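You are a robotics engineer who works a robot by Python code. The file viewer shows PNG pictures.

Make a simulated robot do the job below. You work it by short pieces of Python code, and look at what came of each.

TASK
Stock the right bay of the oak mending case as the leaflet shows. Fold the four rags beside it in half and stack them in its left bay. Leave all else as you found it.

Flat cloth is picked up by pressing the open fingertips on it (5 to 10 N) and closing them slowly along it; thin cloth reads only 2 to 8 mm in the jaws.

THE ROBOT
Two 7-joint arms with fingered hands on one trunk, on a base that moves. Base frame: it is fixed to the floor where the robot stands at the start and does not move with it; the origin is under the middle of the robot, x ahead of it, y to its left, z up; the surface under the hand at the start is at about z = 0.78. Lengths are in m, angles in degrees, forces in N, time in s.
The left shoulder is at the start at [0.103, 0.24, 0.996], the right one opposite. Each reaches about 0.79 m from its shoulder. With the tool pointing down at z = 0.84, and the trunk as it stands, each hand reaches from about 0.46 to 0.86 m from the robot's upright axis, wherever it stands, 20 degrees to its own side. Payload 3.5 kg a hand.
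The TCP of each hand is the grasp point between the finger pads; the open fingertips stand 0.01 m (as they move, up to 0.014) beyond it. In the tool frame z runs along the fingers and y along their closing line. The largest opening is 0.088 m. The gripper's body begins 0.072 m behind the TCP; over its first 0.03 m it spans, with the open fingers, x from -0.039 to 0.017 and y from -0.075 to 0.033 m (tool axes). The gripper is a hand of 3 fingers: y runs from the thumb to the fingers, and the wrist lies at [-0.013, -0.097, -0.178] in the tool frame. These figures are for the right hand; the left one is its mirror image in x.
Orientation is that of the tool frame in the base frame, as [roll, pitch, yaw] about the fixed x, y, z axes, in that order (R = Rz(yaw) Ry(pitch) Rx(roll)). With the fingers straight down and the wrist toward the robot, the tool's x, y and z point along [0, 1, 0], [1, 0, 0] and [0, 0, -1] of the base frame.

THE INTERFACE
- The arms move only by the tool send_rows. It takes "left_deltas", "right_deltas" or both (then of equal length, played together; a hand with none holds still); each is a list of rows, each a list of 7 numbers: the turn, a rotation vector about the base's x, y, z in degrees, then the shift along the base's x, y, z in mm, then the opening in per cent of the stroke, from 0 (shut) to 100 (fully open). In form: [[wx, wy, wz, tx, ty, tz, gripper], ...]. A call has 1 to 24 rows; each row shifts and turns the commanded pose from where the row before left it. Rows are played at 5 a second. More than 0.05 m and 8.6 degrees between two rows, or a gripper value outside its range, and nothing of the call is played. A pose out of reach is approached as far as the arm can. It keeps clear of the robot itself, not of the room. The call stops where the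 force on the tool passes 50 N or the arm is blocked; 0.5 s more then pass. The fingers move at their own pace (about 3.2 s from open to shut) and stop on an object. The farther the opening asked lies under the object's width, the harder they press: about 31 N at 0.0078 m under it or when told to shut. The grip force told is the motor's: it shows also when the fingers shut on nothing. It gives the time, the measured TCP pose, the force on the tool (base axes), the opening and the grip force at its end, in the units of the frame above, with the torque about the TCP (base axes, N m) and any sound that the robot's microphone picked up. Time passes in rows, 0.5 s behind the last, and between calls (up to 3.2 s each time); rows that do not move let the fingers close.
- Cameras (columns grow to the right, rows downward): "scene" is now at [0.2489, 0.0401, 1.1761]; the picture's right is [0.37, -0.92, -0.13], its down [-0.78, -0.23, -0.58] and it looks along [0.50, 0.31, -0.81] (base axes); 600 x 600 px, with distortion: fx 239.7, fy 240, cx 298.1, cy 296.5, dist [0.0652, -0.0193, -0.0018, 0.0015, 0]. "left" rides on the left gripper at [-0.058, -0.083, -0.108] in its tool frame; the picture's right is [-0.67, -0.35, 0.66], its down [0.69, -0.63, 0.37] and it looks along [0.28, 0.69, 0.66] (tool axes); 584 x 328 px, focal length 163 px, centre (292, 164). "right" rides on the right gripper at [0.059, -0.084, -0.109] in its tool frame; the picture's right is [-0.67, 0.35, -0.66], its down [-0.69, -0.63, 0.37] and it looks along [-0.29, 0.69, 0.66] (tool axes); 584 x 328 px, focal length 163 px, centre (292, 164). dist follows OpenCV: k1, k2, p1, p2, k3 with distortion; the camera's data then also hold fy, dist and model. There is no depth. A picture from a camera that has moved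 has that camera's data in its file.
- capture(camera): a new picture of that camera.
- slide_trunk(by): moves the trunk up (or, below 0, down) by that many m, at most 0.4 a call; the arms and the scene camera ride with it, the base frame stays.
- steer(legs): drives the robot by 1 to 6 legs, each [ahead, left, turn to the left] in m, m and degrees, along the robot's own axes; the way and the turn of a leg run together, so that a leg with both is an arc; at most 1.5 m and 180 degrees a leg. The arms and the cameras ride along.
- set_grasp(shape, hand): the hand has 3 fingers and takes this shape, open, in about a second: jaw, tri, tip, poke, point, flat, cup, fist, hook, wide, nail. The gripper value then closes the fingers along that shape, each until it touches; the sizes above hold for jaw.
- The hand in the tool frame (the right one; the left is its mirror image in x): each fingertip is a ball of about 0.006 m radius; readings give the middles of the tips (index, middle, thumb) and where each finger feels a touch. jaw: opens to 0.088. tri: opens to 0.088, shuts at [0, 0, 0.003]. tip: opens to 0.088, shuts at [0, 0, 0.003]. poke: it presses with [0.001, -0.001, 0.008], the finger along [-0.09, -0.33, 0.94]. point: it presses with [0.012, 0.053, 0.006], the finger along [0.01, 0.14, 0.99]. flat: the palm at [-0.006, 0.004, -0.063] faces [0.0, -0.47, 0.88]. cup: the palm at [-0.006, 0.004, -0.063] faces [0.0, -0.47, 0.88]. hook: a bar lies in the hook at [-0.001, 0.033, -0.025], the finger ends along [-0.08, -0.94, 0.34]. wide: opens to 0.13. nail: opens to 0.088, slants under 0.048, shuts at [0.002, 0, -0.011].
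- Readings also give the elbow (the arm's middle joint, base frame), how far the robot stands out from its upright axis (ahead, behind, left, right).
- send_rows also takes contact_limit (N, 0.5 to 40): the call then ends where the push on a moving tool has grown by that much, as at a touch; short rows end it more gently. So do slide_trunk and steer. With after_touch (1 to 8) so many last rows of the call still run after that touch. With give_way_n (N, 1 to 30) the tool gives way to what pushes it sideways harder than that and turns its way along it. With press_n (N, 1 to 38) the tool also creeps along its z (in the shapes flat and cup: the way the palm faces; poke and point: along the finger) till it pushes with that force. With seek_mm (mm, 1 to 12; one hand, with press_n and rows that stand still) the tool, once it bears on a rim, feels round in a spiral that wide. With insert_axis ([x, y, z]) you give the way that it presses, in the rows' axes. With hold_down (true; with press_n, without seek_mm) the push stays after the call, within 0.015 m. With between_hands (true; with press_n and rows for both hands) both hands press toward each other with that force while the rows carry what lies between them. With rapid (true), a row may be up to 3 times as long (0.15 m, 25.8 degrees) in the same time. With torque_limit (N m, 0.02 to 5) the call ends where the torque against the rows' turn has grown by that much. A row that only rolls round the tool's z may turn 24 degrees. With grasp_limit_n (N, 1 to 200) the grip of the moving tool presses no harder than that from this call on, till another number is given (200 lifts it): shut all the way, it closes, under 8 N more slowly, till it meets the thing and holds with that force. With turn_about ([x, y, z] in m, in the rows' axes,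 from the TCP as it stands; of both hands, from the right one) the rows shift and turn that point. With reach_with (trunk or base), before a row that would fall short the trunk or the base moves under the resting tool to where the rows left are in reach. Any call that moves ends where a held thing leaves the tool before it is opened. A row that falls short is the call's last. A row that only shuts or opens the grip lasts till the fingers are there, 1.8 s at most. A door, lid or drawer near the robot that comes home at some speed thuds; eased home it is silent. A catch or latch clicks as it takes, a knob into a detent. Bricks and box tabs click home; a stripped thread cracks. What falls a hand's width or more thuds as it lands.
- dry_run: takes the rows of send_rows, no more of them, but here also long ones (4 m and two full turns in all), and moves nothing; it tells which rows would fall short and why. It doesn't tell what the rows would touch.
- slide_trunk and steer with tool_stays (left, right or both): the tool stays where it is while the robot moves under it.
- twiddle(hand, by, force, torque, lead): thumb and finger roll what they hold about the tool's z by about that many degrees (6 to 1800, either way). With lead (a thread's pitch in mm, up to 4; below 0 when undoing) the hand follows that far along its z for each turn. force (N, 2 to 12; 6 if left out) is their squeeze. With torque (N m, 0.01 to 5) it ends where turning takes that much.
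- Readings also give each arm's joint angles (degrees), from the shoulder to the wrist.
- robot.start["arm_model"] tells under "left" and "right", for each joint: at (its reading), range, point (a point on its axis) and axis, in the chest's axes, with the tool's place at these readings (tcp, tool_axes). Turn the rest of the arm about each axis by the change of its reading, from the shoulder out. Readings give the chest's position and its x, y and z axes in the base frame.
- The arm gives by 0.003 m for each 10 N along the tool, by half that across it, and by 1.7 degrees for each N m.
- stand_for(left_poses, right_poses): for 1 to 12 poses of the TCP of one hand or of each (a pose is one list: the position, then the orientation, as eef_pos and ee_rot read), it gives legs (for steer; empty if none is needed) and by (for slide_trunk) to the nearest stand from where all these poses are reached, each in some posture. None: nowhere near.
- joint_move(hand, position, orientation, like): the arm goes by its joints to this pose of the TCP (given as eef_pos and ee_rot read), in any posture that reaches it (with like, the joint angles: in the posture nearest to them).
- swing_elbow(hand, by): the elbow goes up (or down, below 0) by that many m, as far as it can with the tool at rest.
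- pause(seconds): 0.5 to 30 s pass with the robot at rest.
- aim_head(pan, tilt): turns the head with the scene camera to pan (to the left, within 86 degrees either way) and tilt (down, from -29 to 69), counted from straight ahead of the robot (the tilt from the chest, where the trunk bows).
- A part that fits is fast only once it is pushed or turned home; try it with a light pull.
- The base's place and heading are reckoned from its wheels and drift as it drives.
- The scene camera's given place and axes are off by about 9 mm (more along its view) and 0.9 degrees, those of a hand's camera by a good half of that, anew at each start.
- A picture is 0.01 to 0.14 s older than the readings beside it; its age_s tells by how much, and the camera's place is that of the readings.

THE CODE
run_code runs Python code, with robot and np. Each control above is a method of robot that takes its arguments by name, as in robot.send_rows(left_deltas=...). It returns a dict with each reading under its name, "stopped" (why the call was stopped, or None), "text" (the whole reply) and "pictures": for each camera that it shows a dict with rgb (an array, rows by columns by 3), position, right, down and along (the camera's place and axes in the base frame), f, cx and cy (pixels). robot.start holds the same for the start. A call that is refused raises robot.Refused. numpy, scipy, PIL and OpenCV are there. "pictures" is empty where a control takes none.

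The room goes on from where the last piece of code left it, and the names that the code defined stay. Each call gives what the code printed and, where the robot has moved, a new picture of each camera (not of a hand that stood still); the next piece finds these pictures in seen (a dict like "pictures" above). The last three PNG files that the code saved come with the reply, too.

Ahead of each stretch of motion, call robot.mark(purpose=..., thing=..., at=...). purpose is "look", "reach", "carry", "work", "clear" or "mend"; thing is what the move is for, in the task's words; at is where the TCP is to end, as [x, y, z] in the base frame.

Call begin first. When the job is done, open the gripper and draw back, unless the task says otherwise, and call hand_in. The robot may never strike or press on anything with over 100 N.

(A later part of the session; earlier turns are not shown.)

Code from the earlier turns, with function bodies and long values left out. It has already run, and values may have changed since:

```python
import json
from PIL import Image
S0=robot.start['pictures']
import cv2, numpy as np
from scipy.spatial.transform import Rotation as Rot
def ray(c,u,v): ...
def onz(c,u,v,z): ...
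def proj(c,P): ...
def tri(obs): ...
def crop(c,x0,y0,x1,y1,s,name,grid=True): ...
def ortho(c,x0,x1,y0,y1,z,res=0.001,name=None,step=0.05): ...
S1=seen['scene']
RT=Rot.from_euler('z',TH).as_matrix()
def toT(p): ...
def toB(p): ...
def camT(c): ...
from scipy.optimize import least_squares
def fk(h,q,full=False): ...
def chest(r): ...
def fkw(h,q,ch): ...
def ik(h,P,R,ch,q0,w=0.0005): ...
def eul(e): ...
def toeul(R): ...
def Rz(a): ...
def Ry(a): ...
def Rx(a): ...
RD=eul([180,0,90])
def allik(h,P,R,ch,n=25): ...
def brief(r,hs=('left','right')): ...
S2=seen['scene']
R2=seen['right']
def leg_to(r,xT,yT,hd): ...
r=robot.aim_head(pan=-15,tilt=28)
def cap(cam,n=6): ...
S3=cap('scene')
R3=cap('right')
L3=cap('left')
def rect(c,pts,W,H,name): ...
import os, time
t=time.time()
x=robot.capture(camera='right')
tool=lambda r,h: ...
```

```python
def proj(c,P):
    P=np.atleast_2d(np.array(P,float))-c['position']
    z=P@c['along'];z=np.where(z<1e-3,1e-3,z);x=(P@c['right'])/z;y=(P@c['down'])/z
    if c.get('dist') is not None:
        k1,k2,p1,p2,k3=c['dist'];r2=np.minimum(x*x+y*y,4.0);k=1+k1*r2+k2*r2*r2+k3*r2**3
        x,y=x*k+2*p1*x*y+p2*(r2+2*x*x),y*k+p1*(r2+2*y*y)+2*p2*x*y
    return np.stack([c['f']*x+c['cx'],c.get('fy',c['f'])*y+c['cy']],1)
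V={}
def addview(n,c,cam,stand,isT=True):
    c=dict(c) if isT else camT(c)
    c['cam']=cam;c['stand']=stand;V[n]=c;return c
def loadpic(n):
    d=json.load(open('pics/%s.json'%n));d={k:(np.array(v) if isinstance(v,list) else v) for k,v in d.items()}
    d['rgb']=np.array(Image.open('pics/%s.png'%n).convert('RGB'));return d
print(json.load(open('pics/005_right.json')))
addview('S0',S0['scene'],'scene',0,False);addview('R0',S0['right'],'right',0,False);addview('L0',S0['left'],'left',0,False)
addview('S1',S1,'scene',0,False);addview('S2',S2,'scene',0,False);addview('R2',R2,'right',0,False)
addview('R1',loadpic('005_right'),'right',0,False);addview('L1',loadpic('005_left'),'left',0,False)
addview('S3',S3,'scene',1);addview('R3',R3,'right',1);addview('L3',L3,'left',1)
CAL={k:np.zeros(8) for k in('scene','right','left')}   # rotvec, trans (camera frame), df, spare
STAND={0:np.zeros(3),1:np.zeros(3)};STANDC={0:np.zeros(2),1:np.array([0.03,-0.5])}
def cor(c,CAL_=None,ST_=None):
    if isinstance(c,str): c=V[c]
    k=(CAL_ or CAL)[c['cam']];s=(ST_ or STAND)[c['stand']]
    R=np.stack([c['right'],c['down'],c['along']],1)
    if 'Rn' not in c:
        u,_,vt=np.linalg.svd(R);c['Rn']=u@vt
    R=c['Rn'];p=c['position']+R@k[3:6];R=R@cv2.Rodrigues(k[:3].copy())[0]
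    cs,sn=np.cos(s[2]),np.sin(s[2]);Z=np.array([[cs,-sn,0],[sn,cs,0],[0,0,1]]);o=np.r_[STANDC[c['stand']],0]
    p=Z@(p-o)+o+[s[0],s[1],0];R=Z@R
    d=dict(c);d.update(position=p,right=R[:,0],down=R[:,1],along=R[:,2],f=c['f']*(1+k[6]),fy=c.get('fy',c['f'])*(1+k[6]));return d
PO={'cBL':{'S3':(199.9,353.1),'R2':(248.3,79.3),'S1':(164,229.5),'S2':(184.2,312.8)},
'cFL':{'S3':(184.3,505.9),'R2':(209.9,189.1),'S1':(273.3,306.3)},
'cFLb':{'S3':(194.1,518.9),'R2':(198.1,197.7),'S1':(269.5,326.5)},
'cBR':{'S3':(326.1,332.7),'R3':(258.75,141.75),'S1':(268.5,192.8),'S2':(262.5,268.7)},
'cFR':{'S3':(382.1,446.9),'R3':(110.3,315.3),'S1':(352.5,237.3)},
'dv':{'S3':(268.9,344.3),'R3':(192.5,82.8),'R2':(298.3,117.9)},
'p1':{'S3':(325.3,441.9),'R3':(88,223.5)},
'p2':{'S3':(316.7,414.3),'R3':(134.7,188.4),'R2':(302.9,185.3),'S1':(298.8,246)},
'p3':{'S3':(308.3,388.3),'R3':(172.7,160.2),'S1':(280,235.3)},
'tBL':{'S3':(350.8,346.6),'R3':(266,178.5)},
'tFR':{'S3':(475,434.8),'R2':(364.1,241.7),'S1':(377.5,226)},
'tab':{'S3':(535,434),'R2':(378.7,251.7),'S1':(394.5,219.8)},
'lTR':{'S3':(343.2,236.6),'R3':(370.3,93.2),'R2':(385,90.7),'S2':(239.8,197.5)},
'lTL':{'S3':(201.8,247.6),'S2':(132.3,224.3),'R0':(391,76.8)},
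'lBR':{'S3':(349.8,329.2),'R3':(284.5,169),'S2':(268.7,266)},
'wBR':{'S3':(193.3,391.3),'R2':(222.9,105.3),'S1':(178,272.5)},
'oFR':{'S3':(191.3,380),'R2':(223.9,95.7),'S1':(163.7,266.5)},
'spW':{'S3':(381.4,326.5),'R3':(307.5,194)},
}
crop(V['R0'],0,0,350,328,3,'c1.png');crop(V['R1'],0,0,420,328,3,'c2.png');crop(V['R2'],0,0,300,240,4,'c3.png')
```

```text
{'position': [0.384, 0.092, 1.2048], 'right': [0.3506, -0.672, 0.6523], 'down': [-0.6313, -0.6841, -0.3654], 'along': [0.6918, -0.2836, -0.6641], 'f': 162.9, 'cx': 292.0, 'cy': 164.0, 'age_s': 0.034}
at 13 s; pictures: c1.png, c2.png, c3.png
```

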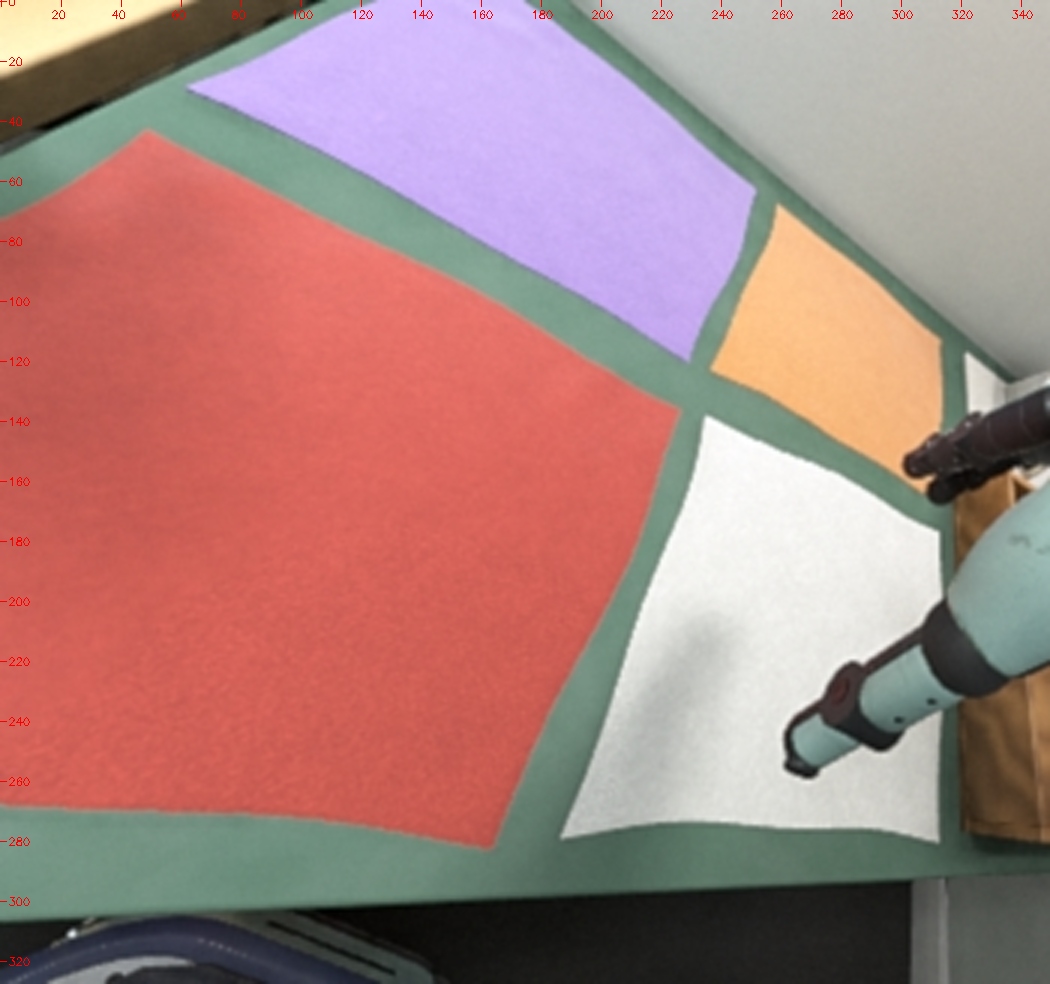

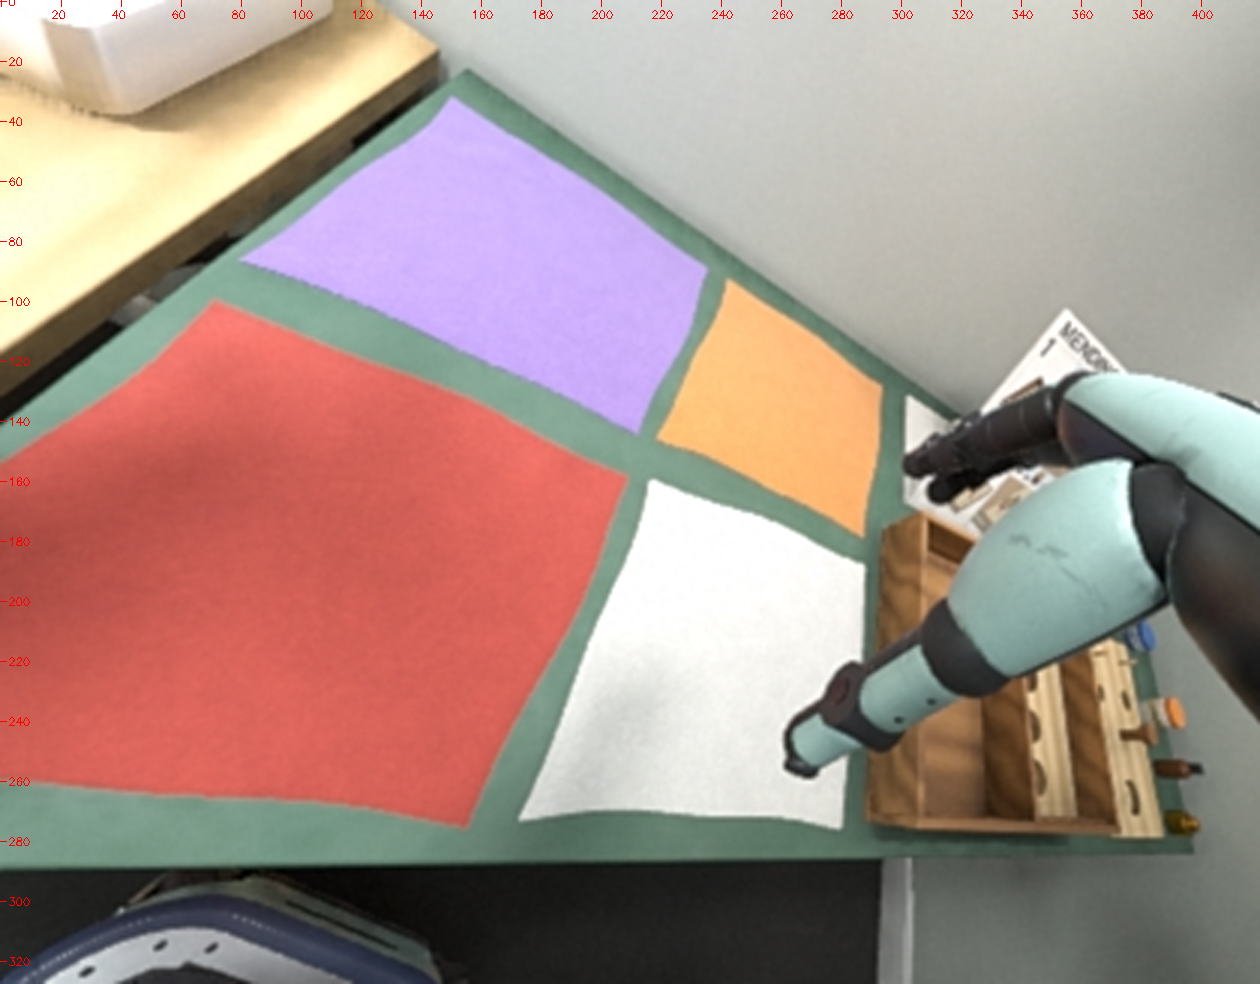

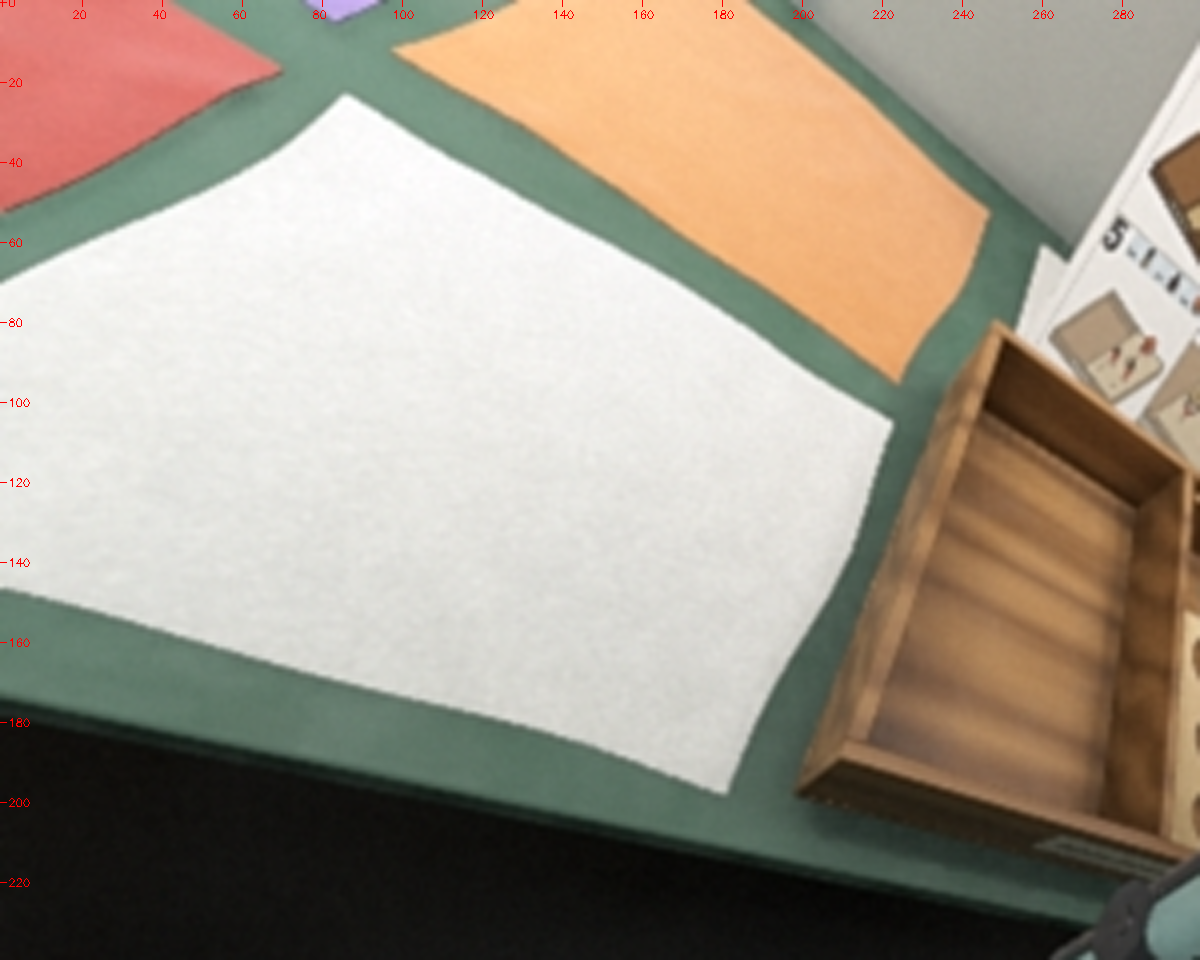

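```python
def cp(X,Y,s,x0=0,y0=0): return (x0+X/s-.5,y0+Y/s-.5)
def addp(n,v,uv): PO.setdefault(n,{})[v]=uv
for n,xy in dict(vFL=(187,89),vBR=(757,188),vFR=(691,363),oBL=(778,202),oFL=(709,371),oBR=(943,340),rBL=(148,128),rBR=(682,409),rFR=(493,849),wBL=(706,415),wBR=(940,531),wFR=(939,843),wFL=(560,839)).items(): addp(n,'R0',cp(*xy,3))
for n,xy in dict(vFL=(238,260),vBL=(452,96),vBR=(709,269),vFR=(639,435),oBL=(727,278),oFL=(655,439),oBR=(883,385),oFR=(863,538),rBL=(215,298),rBR=(629,476),rFR=(467,828),wBL=(649,479),wBR=(865,564),wFR=(842,830),wFL=(518,821),tab=(1194,853),lTL=(1066,308)).items(): addp(n,'R1',cp(*xy,3))
for n,xy in dict(rBR=(284,71),oFL=(391,49),oBR=(991,212),wBL=(346,93),wFR=(726,795)).items(): addp(n,'R2',cp(*xy,4))
for n,uv in dict(vFL=(239,258.5),vFR=(347.5,248),oFL=(356,246),oFR=(484.5,235.5),rBL=(240.5,270),rBR=(354.5,263),rFL=(210,387),rFR=(367.5,387),wBL=(361.5,260),wBR=(497,247.5),wFL=(384.5,384.5),wFR=(586,381.5)).items(): addp(n,'S0',uv)
for n,uv in dict(oFL=(8,333),oBR=(103,215.5),wBL=(28,346.5),wFL=(129,466.5),wFR=(263.5,338.5),rFR=(108,492)).items(): addp(n,'S1',uv)
for n,uv in dict(vFR=(72,411),vBR=(27,355),oBL=(40,348),oFL=(81,405),oBR=(139,303),oFR=(185,340),wBL=(94,413),wBR=(194,344),wFR=(260,391),wFL=(164,498),rBR=(86,423),rFR=(150,518)).items(): addp(n,'S2',uv)
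for n,uv in dict(vFR=(68,403),vBR=(108,329),oBL=(118,326),oFL=(78,399),oBR=(202,316),wBL=(71,416),wFR=(177,530),rBR=(60,422)).items(): addp(n,'S3',uv)
for n,uv in dict(vFR=(321,161),vBR=(290.5,120),oFL=(324,156.5),oBL=(295,116),oBR=(345,60),oFR=(404,84),wBL=(333,163),wBR=(418,86),wFL=(418,267),rBR=(330,169),rFR=(403,278)).items(): addp(n,'L3',uv)
def subpix(v,uv,w=4):
    rgb=V[v]['rgb'].astype(np.float32)
    x,y=int(round(uv[0])),int(round(uv[1]));p=rgb[max(y-5,0):y+6,max(x-5,0):x+6].reshape(-1,3)
    a=np.linalg.svd(p-p.mean(0),full_matrices=False)[2][0]
    g=np.ascontiguousarray(rgb@a).astype(np.float32)
    q=cv2.cornerSubPix(g,np.float32([[uv]]),(w,w),(-1,-1),(3,50,.01))[0,0];return tuple(map(float,q))
for n in PO:
    if n[0] in 'vorw' :
        for v in PO[n]:
            if v in('S0','S1','S2','S3','L3'):
                q=subpix(v,PO[n][v]);
                if np.hypot(*(np.array(q)-PO[n][v]))<2.5: PO[n][v]=q
                else: print('no',n,v)
PR,RR=tool(r,'right');PL,RL=tool(r,'left')
tipsR=np.array(r['right_fingertips'])@RR.T+PR;tipsL=np.array(r['left_fingertips'])@RL.T+PL
FIX=[('R3',tipsR[0],(305.7,155),1.2),('R3',tipsR[1],(312.7,163.2),1.2),('R3',tipsR[2],(267.5,251.5),1.5),('S3',tipsR[0],(368,314),1.2),('S3',tipsR[2],(397.7,350.3),1.2),
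('L3',tipsL[0],(287.5,158.5),1.2),('L3',tipsL[1],(280.7,167),1.2),('L3',tipsL[2],(327.3,246),1.5)]
names=[n for n in PO if len(PO[n])>1]
PT={n:tri([(cor(v),*uv) for v,uv in PO[n].items()])[0] for n in names}
def ba():
    cams=list(CAL);x0=np.r_[np.concatenate([CAL[k][:7] for k in cams]),STAND[0],np.concatenate([PT[n] for n in names]),0.78]
    def un(x):
        C={k:x[7*i:7*i+7] for i,k in enumerate(cams)};S=dict(STAND);S[0]=x[21:24]
        return C,S,{n:x[24+3*i:27+3*i] for i,n in enumerate(names)},x[-1]
    def f(x,show=False):
        C,S,P,zt=un(x);cs={v:cor(v,C,S) for v in V};o=[]
        for n in names:
            for v,uv in PO[n].items():
                e=proj(cs[v],P[n])[0]-uv;o.append(e/0.5)
                if show and np.hypot(*e)>1: print(n,v,e)
            if n[0] in 'vorw': o.append([(P[n][2]-zt-0.002)/0.001])
        for v,p,uv,s in FIX:
            e=proj(cs[v],p)[0]-uv;o.append(e/s)
            if show: print('tip',v,e)
        for k in cams:
            m=1 if k=='scene' else .6
            o.append(C[k][:3]/(0.012*m));o.append(C[k][3:6]/(0.007*m));o.append([C[k][6]/0.004])
        o.append(S[0]/[0.02,0.02,0.02]);o.append([(zt-0.78)/0.01])
        return np.concatenate(o)
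    s=least_squares(f,x0,loss='soft_l1',x_scale=0.001);f(s.x,True);return un(s.x),s
(C,S,P,zt),s=ba()
for k in C: CAL[k]=C[k].copy();print(k,np.degrees(C[k][:3]),C[k][3:])
STAND=S;PT=P;print(S,zt,s.cost,len(s.fun))
for n in P: print(n,P[n])
```

```text
no vFL S0
no oFL L3
cFLb S3 [-0.4203 -0.9765]
cBR R3 [-0.2965  1.1754]
cBR S1 [-0.6939 -0.9898]
oFR S3 [-1.1159  0.6652]
tip R3 [-0.6728 -0.1863]
tip R3 [0.0471 0.3746]
tip R3 [ 0.6695 -4.6719]
tip S3 [-0.1427  0.4016]
tip S3 [-0.2679  0.0136]
tip L3 [0.4045 0.6667]
tip L3 [0.1443 0.1817]
tip L3 [-0.3639 -2.8137]
scene [-0.2009 -0.6283 -0.1946] [-0.0023 -0.0035  0.0185  0.0002]
right [-0.6584  0.193   0.5056] [-0.0046  0.0026  0.0021  0.0015]
left [-0.0282 -0.1843 -0.1595] [-0.0027 -0.0001 -0.0104 -0.0028]
{0: array([ 0.0037, -0.0056, -0.0066]), 1: array([0., 0., 0.])} 0.7798857942529679 47.59609742052039 329
cBL [ 0.673  -0.4129  0.8517]
cFL [ 0.3711 -0.4109  0.8486]
cFLb [ 0.3709 -0.4111  0.7833]
cBR [ 0.6688 -0.7535  0.8524]
cFR [ 0.3695 -0.7538  0.8498]
dv [ 0.6641 -0.5877  0.8516]
p1 [ 0.4209 -0.6659  0.7992]
p2 [ 0.4788 -0.6659  0.8005]
p3 [ 0.5451 -0.6663  0.8006]
tBL [ 0.6444 -0.8272  0.8048]
tFR [ 0.3632 -0.9868  0.7975]
tab [ 0.3406 -1.1368  0.7777]
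lTR [ 0.8799 -0.865   1.0455]
lTL [ 0.8767 -0.445   1.0452]
lBR [ 0.7247 -0.8636  0.7904]
wBR [ 0.6167 -0.3891  0.7817]
oFR [ 0.6517 -0.3823  0.7812]
spW [ 0.6744 -0.9376  0.8352]
vFL [0.6568 0.1316 0.7817]
vBR [ 0.9071 -0.1208  0.7821]
vFR [ 0.6557 -0.1168  0.7828]
oBL [ 0.9122 -0.1452  0.7816]
oFL [ 0.66   -0.1328  0.7819]
oBR [ 0.9027 -0.3947  0.7822]
rBL [0.6248 0.1261 0.7816]
rBR [ 0.6131 -0.1229  0.7816]
rFR [ 0.3612 -0.1102  0.7818]
wBL [ 0.6184 -0.1391  0.7824]
wFR [ 0.3637 -0.385   0.7821]
wFL [ 0.3649 -0.1352  0.7818]
at 13 s; pictures: none, as the robot has not moved
```

```python
def T3(*obs): 
    P,e=tri([(cor(v),*uv) for v,uv in obs]);return P,np.round(np.abs(e).max(),1)
s1=lambda X,Y:('S1',cp(X,Y,4,110,110));s3=lambda X,Y:('S3',cp(X,Y,4,250,280));r2=lambda X,Y:('R2',cp(X,Y,5,180,60));r3=lambda X,Y:('R3',cp(X,Y,5,150,130));s2=lambda X,Y:('S2',cp(X,Y,6,120,185))
print('wA knob',T3(s3(1004,536),r2(990,893),s1(1093,406)))
print('wB knob',T3(r3(843,247),s1(694,262),s2(939,384)))
print('bottle cap',T3(s3(903,388),r3(867,938),s1(1029,340),r2(1009,789)))
print('jar lid',T3(s3(774,296),r3(868,688),s1(937,318)))
print('tin lid',T3(s3(657,184),s1(815,283),s2(1088,387)))
print('tube top',T3(s1(773,188),s2(1028,287)))
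print('tape top',T3(r3(889,204),s2(888,353),s3(484,64)))
print('knob',T3(s3(648,390),r3(621,654),s1(918,374)))
print('spool red',[onz(cor('S3'),349.7,296.4,z) for z in(0.825,0.835)])
print('peg',T3(s3(205,320),('R3',(205.5,133)),s1(602,435),s2(824,631)))
print('pin',T3(('S3',(371,348)),('R3',(277,198.3)),s1(771,352)),T3(('S3',(368.8,354)),('R3',(271,200.5)),s1(766,385)))
print('holes',T3(s3(520,368),r3(546,466),s1(823,415)),T3(s3(625,347),s1(868,387)),T3(s3(717,565),r3(431,914),s1(987,471)))
def circ(x,y,z,r_,n=48):
    a=np.linspace(0,2*np.pi,n);return np.stack([x+r_*np.cos(a),y+r_*np.sin(a),np.full(n,z)],1)
def over(v,curves,box,s,name,col=(255,0,255)):
    c=cor(v) ;x0,y0,x1,y1=box
    a=cv2.resize(np.ascontiguousarray(c['rgb'][y0:y1,x0:x1]),None,fx=s,fy=s,interpolation=cv2.INTER_CUBIC)
    for cu in curves:
        uv=(proj(c,cu)-[x0,y0]+.5)*s
        if np.abs(uv).max()>1e5: continue
        cv2.polylines(a,[np.int32(uv*8)],False,col,1,cv2.LINE_AA,3)
    if name: Image.fromarray(a).save(name)
    return a
crop(S3,410,340,530,450,9,'c1.png')
crop(S1,262,145,400,240,9,'c2.png')
crop(S3,255,462,330,497,14,'c3.png')
```

```text
wA knob (array([ 0.3836, -1.0646,  0.8167]), np.float64(0.5))
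wB knob (array([ 0.7654, -0.9665,  0.8236]), np.float64(0.7))
bottle cap (array([ 0.4589, -1.0558,  0.8501]), np.float64(0.8))
jar lid (array([ 0.5418, -1.0405,  0.841 ]), np.float64(0.4))
tin lid (array([ 0.6819, -1.0598,  0.8153]), np.float64(1.6))
tube top (array([ 0.7678, -1.0872,  0.8688]), np.float64(0.1))
tape top (array([ 0.8483, -1.0027,  0.8125]), np.float64(1.2))
knob (array([ 0.4932, -0.9073,  0.847 ]), np.float64(0.8))
spool red [array([ 0.8517, -0.9148,  0.825 ]), array([ 0.8395, -0.9075,  0.835 ])]
peg (array([ 0.6207, -0.6661,  0.8185]), np.float64(0.3))
pin (array([ 0.609 , -0.8674,  0.8283]), np.float64(0.5)) (array([ 0.6102, -0.8686,  0.8002]), np.float64(0.1))
holes (array([ 0.5499, -0.8677,  0.8002]), np.float64(0.1)) (array([ 0.5511, -0.9483,  0.7996]), np.float64(0.3)) (array([ 0.4104, -0.9074,  0.7999]), np.float64(0.5))
at 13 s; pictures: c1.png, c2.png, c3.png
```

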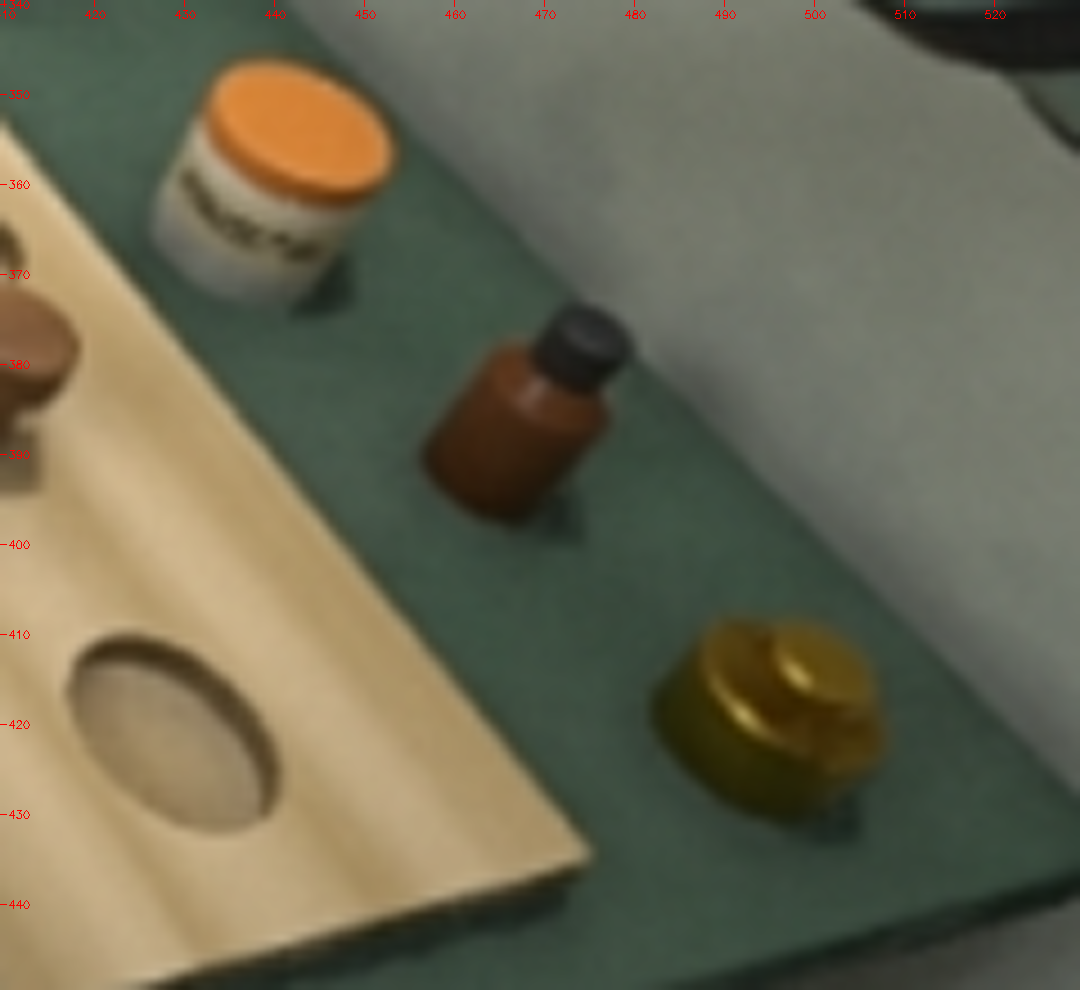

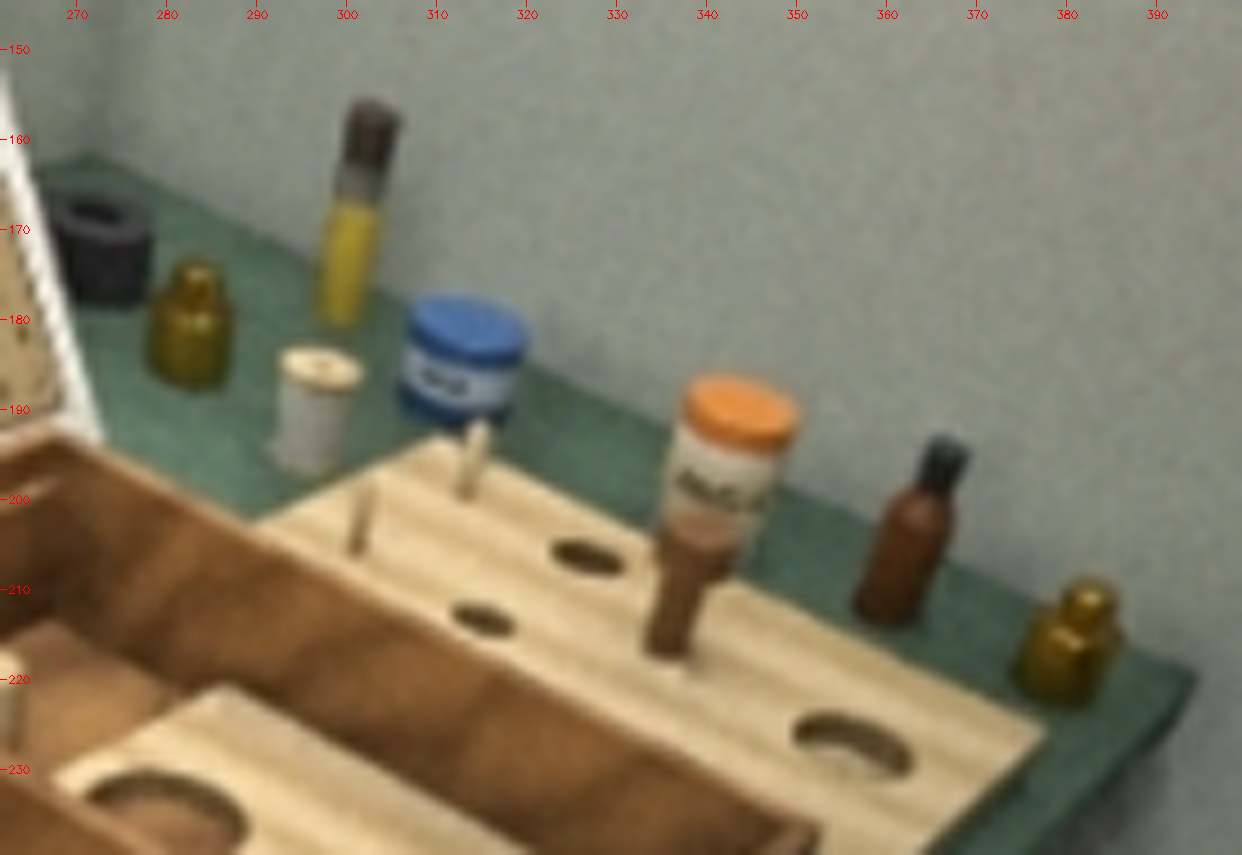

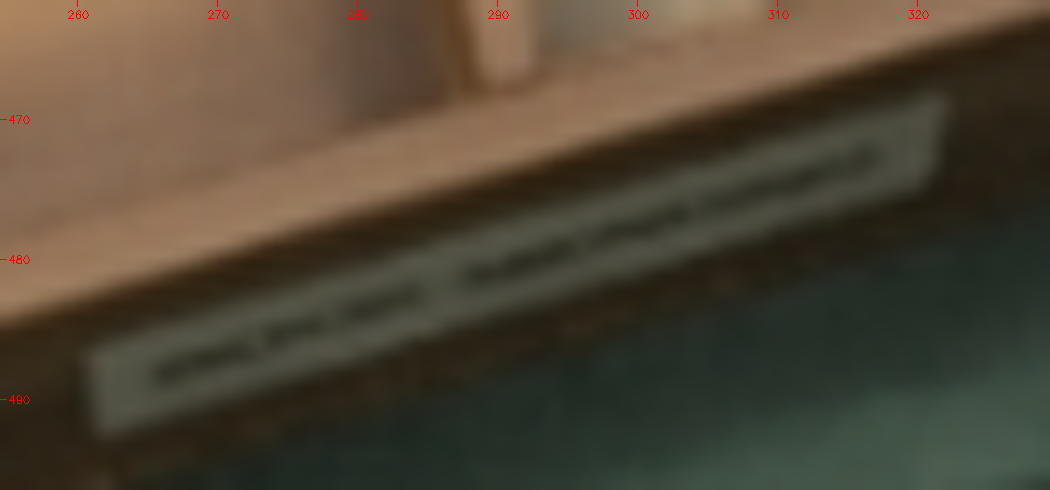

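```python
robot.mark(purpose="look",thing="parts and the table's edge",at=r['right_eef_pos'])
r=robot.aim_head(pan=-25,tilt=50)
addview('S4',cap('scene'),'scene',1)
c=cor('S4');print(c['position'])
crop(V['S4'],0,350,600,600,2,'c1.png')
```

```text
[ 0.1878 -0.5457  1.3061]
at 14 s; pictures: scene, c1.png
```

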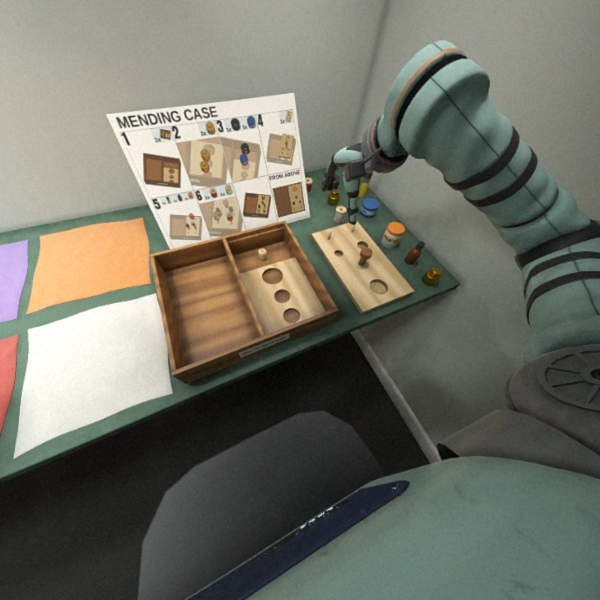

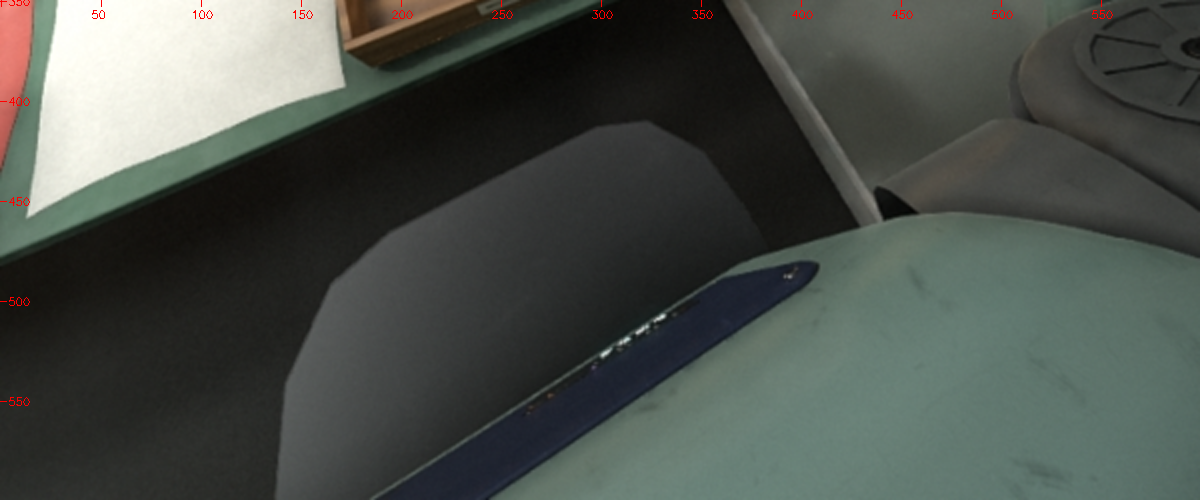

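```python
c=cor('S4')
for uv in [(298,413),(323,410),(352,426),(195,466),(165,492),(142,543)]:
    print(uv,[ (onz(c,*uv,z)[:2]-[0.0314,-0.5033]).round(3) for z in(1.0,0.9,0.78,0.6,0.4)])
crop(V['S0'],150,440,550,600,3,'c1.png');crop(V['S1'],100,480,500,600,3,'c2.png')
def TP(p,psi): return list(toB(p))+list(toeul(RT@Rz(psi)@RD))
poses=[TP([0.383,-1.065,0.80],-20),TP([0.765,-0.967,0.80],-10),TP([0.848,-1.003,0.80],-20),TP([0.768,-1.087,0.85],-20),TP([0.84,-0.908,0.82],10),TP([0.421,-0.666,0.81],80),TP([0.621,-0.666,0.81],80),TP([0.405,-0.706,0.9],80)]
print(robot.stand_for(right_poses=poses))
print(robot.stand_for(right_poses=poses[1:5]))
```

```text
(298, 413) [array([ 0.179, -0.072]), array([ 0.187, -0.081]), array([ 0.196, -0.093]), array([ 0.209, -0.11 ]), array([ 0.224, -0.13 ])]
(323, 410) [array([ 0.17, -0.1 ]), array([ 0.175, -0.118]), array([ 0.18 , -0.141]), array([ 0.189, -0.174]), array([ 0.198, -0.212])]
(352, 426) [array([ 0.143, -0.122]), array([ 0.139, -0.148]), array([ 0.133, -0.179]), array([ 0.125, -0.226]), array([ 0.117, -0.278])]
(195, 466) [array([0.18 , 0.042]), array([0.187, 0.07 ]), array([0.197, 0.103]), array([0.21 , 0.153]), array([0.225, 0.208])]
(165, 492) [array([0.172, 0.071]), array([0.177, 0.108]), array([0.183, 0.153]), array([0.192, 0.22 ]), array([0.202, 0.294])]
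(142, 543) [array([0.145, 0.094]), array([0.141, 0.138]), array([0.136, 0.192]), array([0.13 , 0.272]), array([0.122, 0.361])]
{'stopped': None, 'text': 'legs: None\nby: None', 'legs': None, 'by': None, 'pictures': {}}
{'stopped': None, 'text': 'legs: [[0.15, -0.15, 0.0]]\nby: -0.1', 'legs': [[0.15, -0.15, 0.0]], 'by': -0.1, 'pictures': {}}
at 14 s; pictures: scene, c1.png, c2.png
```

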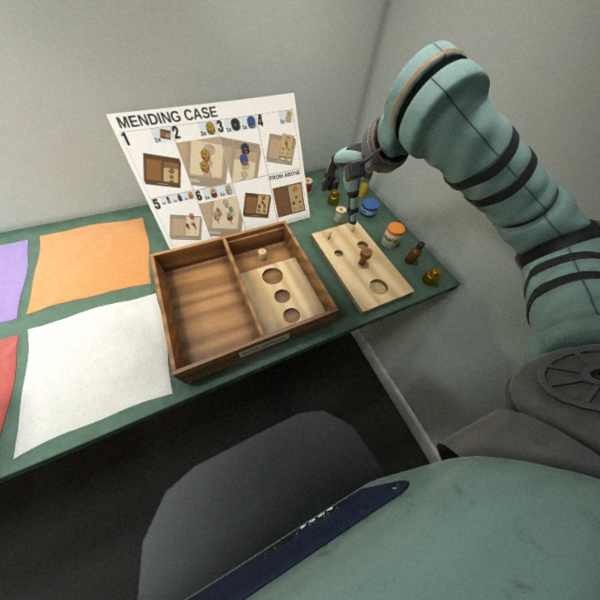

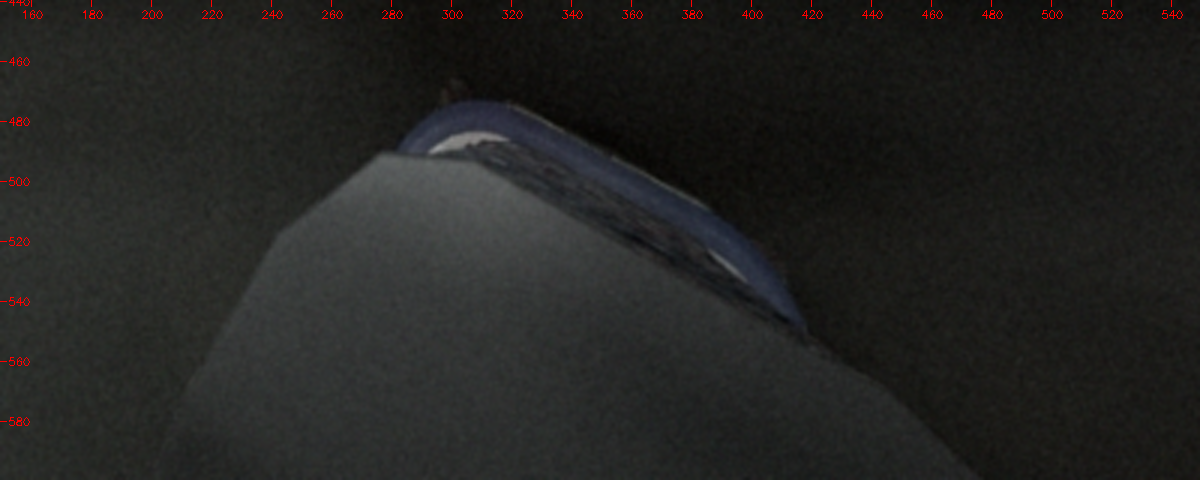

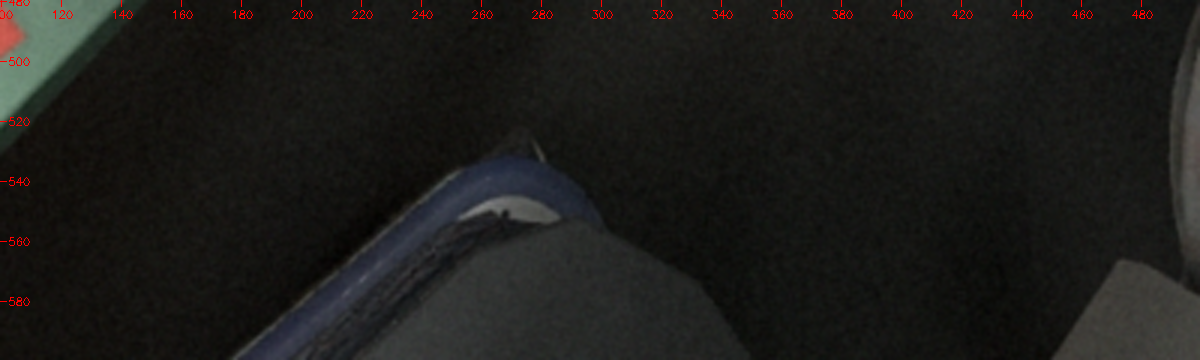

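```python
def RH(psi,pitch=0,roll=0):
    # tool down, y along heading psi (table frame); pitch>0: fingers swing ahead; roll>0: fingers swing to the left
    return Rz(psi)@Ry(-pitch)@Rx(roll)@RD
def row(P0,R0,P1,R1,g):
    return list(map(float,toB(Rot.from_matrix(R1@R0.T).as_rotvec(degrees=True))))+list(map(float,toB(np.array(P1)-P0)*1000))+[float(g)]
def baseT(r):
    x,y,h=r['robot x, y, heading'];p=toT([x,y,0]);return np.array([p[0],p[1],h-22])
def emul(st,P,R):
    b=baseT(r);Z=Rz(b[2]-st[2]);return Z@(np.array(P)-[st[0],st[1],0])+[b[0],b[1],0],Z@R
def dry(h,wps,st=None):
    P0,R0=tool(r,h);rows=[]
    for P,R in wps:
        if st is not None: P,R=emul(st,P,R)
        rows.append(row(P0,R0,P,R,100));P0,R0=np.array(P),R
    return robot.dry_run(**{h+'_deltas':rows})
tg={'wA':([0.383,-1.065,0.80],-10),'wB':([0.765,-0.967,0.80],-15),'tape':([0.848,-1.003,0.80],-20),'tube':([0.768,-1.087,0.85],-25),'red':([0.84,-0.908,0.82],0),'p1':([0.421,-0.666,0.81],80),'peg':([0.621,-0.666,0.81],80),'pinR':([0.405,-0.706,0.89],90),'pinL':([0.405,-0.626,0.89],90)}
for st in [(0.10,-0.51,5),(0.10,-0.53,15),(0.09,-0.57,30)]:
    print('---',st)
    for n,(p,psi) in tg.items():
        d=dry('right',[([p[0],p[1],0.93],RH(psi)),(p,RH(psi))],st)
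        print(n,d['text'].replace('\n',' | '))
```

```text
--- (0.1, -0.51, 5)
wA every row is in reach | right fingertips at the last pose, as now bent (base frame): [[0.696, -0.895, 0.798], [0.698, -0.909, 0.797], [0.598, -0.912, 0.799]]
wB every row is in reach | right fingertips at the last pose, as now bent (base frame): [[1.035, -0.696, 0.798], [1.036, -0.71, 0.797], [0.936, -0.704, 0.799]]
tape right hand would fall short: row 1, 2 (row 1: the arm is stretched; short by 0.018 m and 1.0 degrees; the last pose is in reach with the trunk moved by -0.15 m; with reach_with the robot looks for a place from which the rows are in reach) | right fingertips at the last pose, as now bent (base frame): [[1.125, -0.712, 0.798], [1.125, -0.726, 0.797], [1.026, -0.711, 0.799]]
tube every row is in reach | right fingertips at the last pose, as now bent (base frame): [[1.072, -0.819, 0.848], [1.071, -0.833, 0.847], [0.973, -0.81, 0.849]]
red right hand would fall short: row 2 (row 2: the arm is stretched; short by 0.008 m and 0.0 degrees; the last pose is in reach with the trunk moved by -0.1 m; with reach_with the robot looks for a place from which the rows are in reach) | right fingertips at the last pose, as now bent (base frame): [[1.086, -0.606, 0.818], [1.091, -0.619, 0.817], [0.993, -0.639, 0.819]]
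p1 every row is in reach | right fingertips at the last pose, as now bent (base frame): [[0.559, -0.465, 0.808], [0.573, -0.462, 0.807], [0.576, -0.562, 0.809]]
peg every row is in reach | right fingertips at the last pose, as now bent (base frame): [[0.751, -0.407, 0.808], [0.765, -0.405, 0.807], [0.768, -0.505, 0.809]]
pinR every row is in reach | right fingertips at the last pose, as now bent (base frame): [[0.547, -0.51, 0.888], [0.56, -0.505, 0.887], [0.58, -0.603, 0.889]]
pinL every row is in reach | right fingertips at the last pose, as now bent (base frame): [[0.524, -0.433, 0.888], [0.538, -0.428, 0.887], [0.558, -0.527, 0.889]]
--- (0.1, -0.53, 15)
wA every row is in reach | right fingertips at the last pose, as now bent (base frame): [[0.61, -0.952, 0.798], [0.61, -0.966, 0.797], [0.511, -0.951, 0.799]]
wB every row is in reach | right fingertips at the last pose, as now bent (base frame): [[0.978, -0.815, 0.798], [0.977, -0.829, 0.797], [0.879, -0.805, 0.799]]
tape right hand would fall short: row 2 (row 2: joint 4 at its end (1 is at the shoulder); short by 0.011 m and 0.0 degrees; the last pose is in reach with the trunk moved by -0.1 m; with reach_with the robot looks for a place from which the rows are in reach) | right fingertips at the last pose, as now bent (base frame): [[1.064, -0.845, 0.798], [1.062, -0.859, 0.797], [0.967, -0.827, 0.799]]
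tube every row is in reach | right fingertips at the last pose, as now bent (base frame): [[0.994, -0.942, 0.848], [0.99, -0.956, 0.847], [0.898, -0.916, 0.849]]
red every row is in reach | right fingertips at the last pose, as now bent (base frame): [[1.044, -0.735, 0.818], [1.047, -0.748, 0.817], [0.947, -0.751, 0.819]]
p1 right hand would fall short: row 1, 2 (row 1: joint 4 at its end (1 is at the shoulder); short by 0.095 m and 27.0 degrees; another posture of the arm reaches the last pose; with reach_with the robot looks for a place from which the rows are in reach) | right fingertips at the last pose, as now bent (base frame): [[0.55, -0.504, 0.808], [0.564, -0.504, 0.807], [0.549, -0.603, 0.809]]
peg every row is in reach | right fingertips at the last pose, as now bent (base frame): [[0.749, -0.481, 0.808], [0.763, -0.481, 0.807], [0.748, -0.58, 0.809]]
pinR right hand would fall short: row 1 (row 1: joint 1, 4 at its end (1 is at the shoulder); short by 0.028 m and 8.0 degrees; another posture of the arm reaches the last pose; with reach_with the robot looks for a place from which the rows are in reach) | right fingertips at the last pose, as now bent (base frame): [[0.53, -0.547, 0.888], [0.544, -0.544, 0.887], [0.547, -0.644, 0.889]]
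pinL right hand would fall short: row 1, 2 (row 1: joint 4 at its end (1 is at the shoulder); short by 0.107 m and 32.0 degrees; the last pose is in reach with the trunk moved by 0.05 m; with reach_with the robot looks for a place from which the rows are in reach) | right fingertips at the last pose, as now bent (base frame): [[0.521, -0.467, 0.888], [0.535, -0.464, 0.887], [0.538, -0.565, 0.889]]
--- (0.09, -0.57, 30)
wA right hand would fall short: row 1, 2 (row 1: joint 1, 4 at its end (1 is at the shoulder); short by 0.399 m and 29.0 degrees; another posture of the arm reaches the last pose; with reach_with the robot looks for a place from which the rows are in reach) | right fingertips at the last pose, as now bent (base frame): [[0.483, -0.998, 0.798], [0.48, -1.012, 0.797], [0.388, -0.972, 0.799]]
wB every row is in reach | right fingertips at the last pose, as now bent (base frame): [[0.875, -0.961, 0.798], [0.87, -0.974, 0.797], [0.782, -0.926, 0.799]]
tape every row is in reach | right fingertips at the last pose, as now bent (base frame): [[0.95, -1.013, 0.798], [0.944, -1.026, 0.797], [0.86, -0.97, 0.799]]
tube every row is in reach | right fingertips at the last pose, as now bent (base frame): [[0.857, -1.088, 0.848], [0.85, -1.1, 0.847], [0.771, -1.038, 0.849]]
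red every row is in reach | right fingertips at the last pose, as now bent (base frame): [[0.96, -0.901, 0.818], [0.959, -0.915, 0.817], [0.861, -0.892, 0.819]]
p1 right hand would fall short: row 1, 2 (row 1: joint 4 at its end (1 is at the shoulder); short by 0.114 m and 23.0 degrees; another posture of the arm reaches the last pose; with reach_with the robot looks for a place from which the rows are in reach) | right fingertips at the last pose, as now bent (base frame): [[0.542, -0.55, 0.808], [0.556, -0.554, 0.807], [0.516, -0.646, 0.809]]
peg every row is in reach | right fingertips at the last pose, as now bent (base frame): [[0.74, -0.579, 0.808], [0.753, -0.583, 0.807], [0.713, -0.675, 0.809]]
pinR right hand would fall short: row 1, 2 (row 1: joint 4 at its end (1 is at the shoulder); short by 0.136 m and 29.0 degrees; the last pose is in reach with the trunk moved by 0.05 m; with reach_with the robot looks for a place from which the rows are in reach) | right fingertips at the last pose, as now bent (base frame): [[0.512, -0.586, 0.888], [0.526, -0.587, 0.887], [0.502, -0.685, 0.889]]
pinL right hand would fall short: row 1, 2 (row 1: joint 4 at its end (1 is at the shoulder); short by 0.145 m and 34.0 degrees; the last pose is in reach with the trunk moved by 0.1 m; with reach_with the robot looks for a place from which the rows are in reach) | right fingertips at the last pose, as now bent (base frame): [[0.523, -0.507, 0.888], [0.537, -0.508, 0.887], [0.514, -0.606, 0.889]]
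at 14 s; pictures: scene
```

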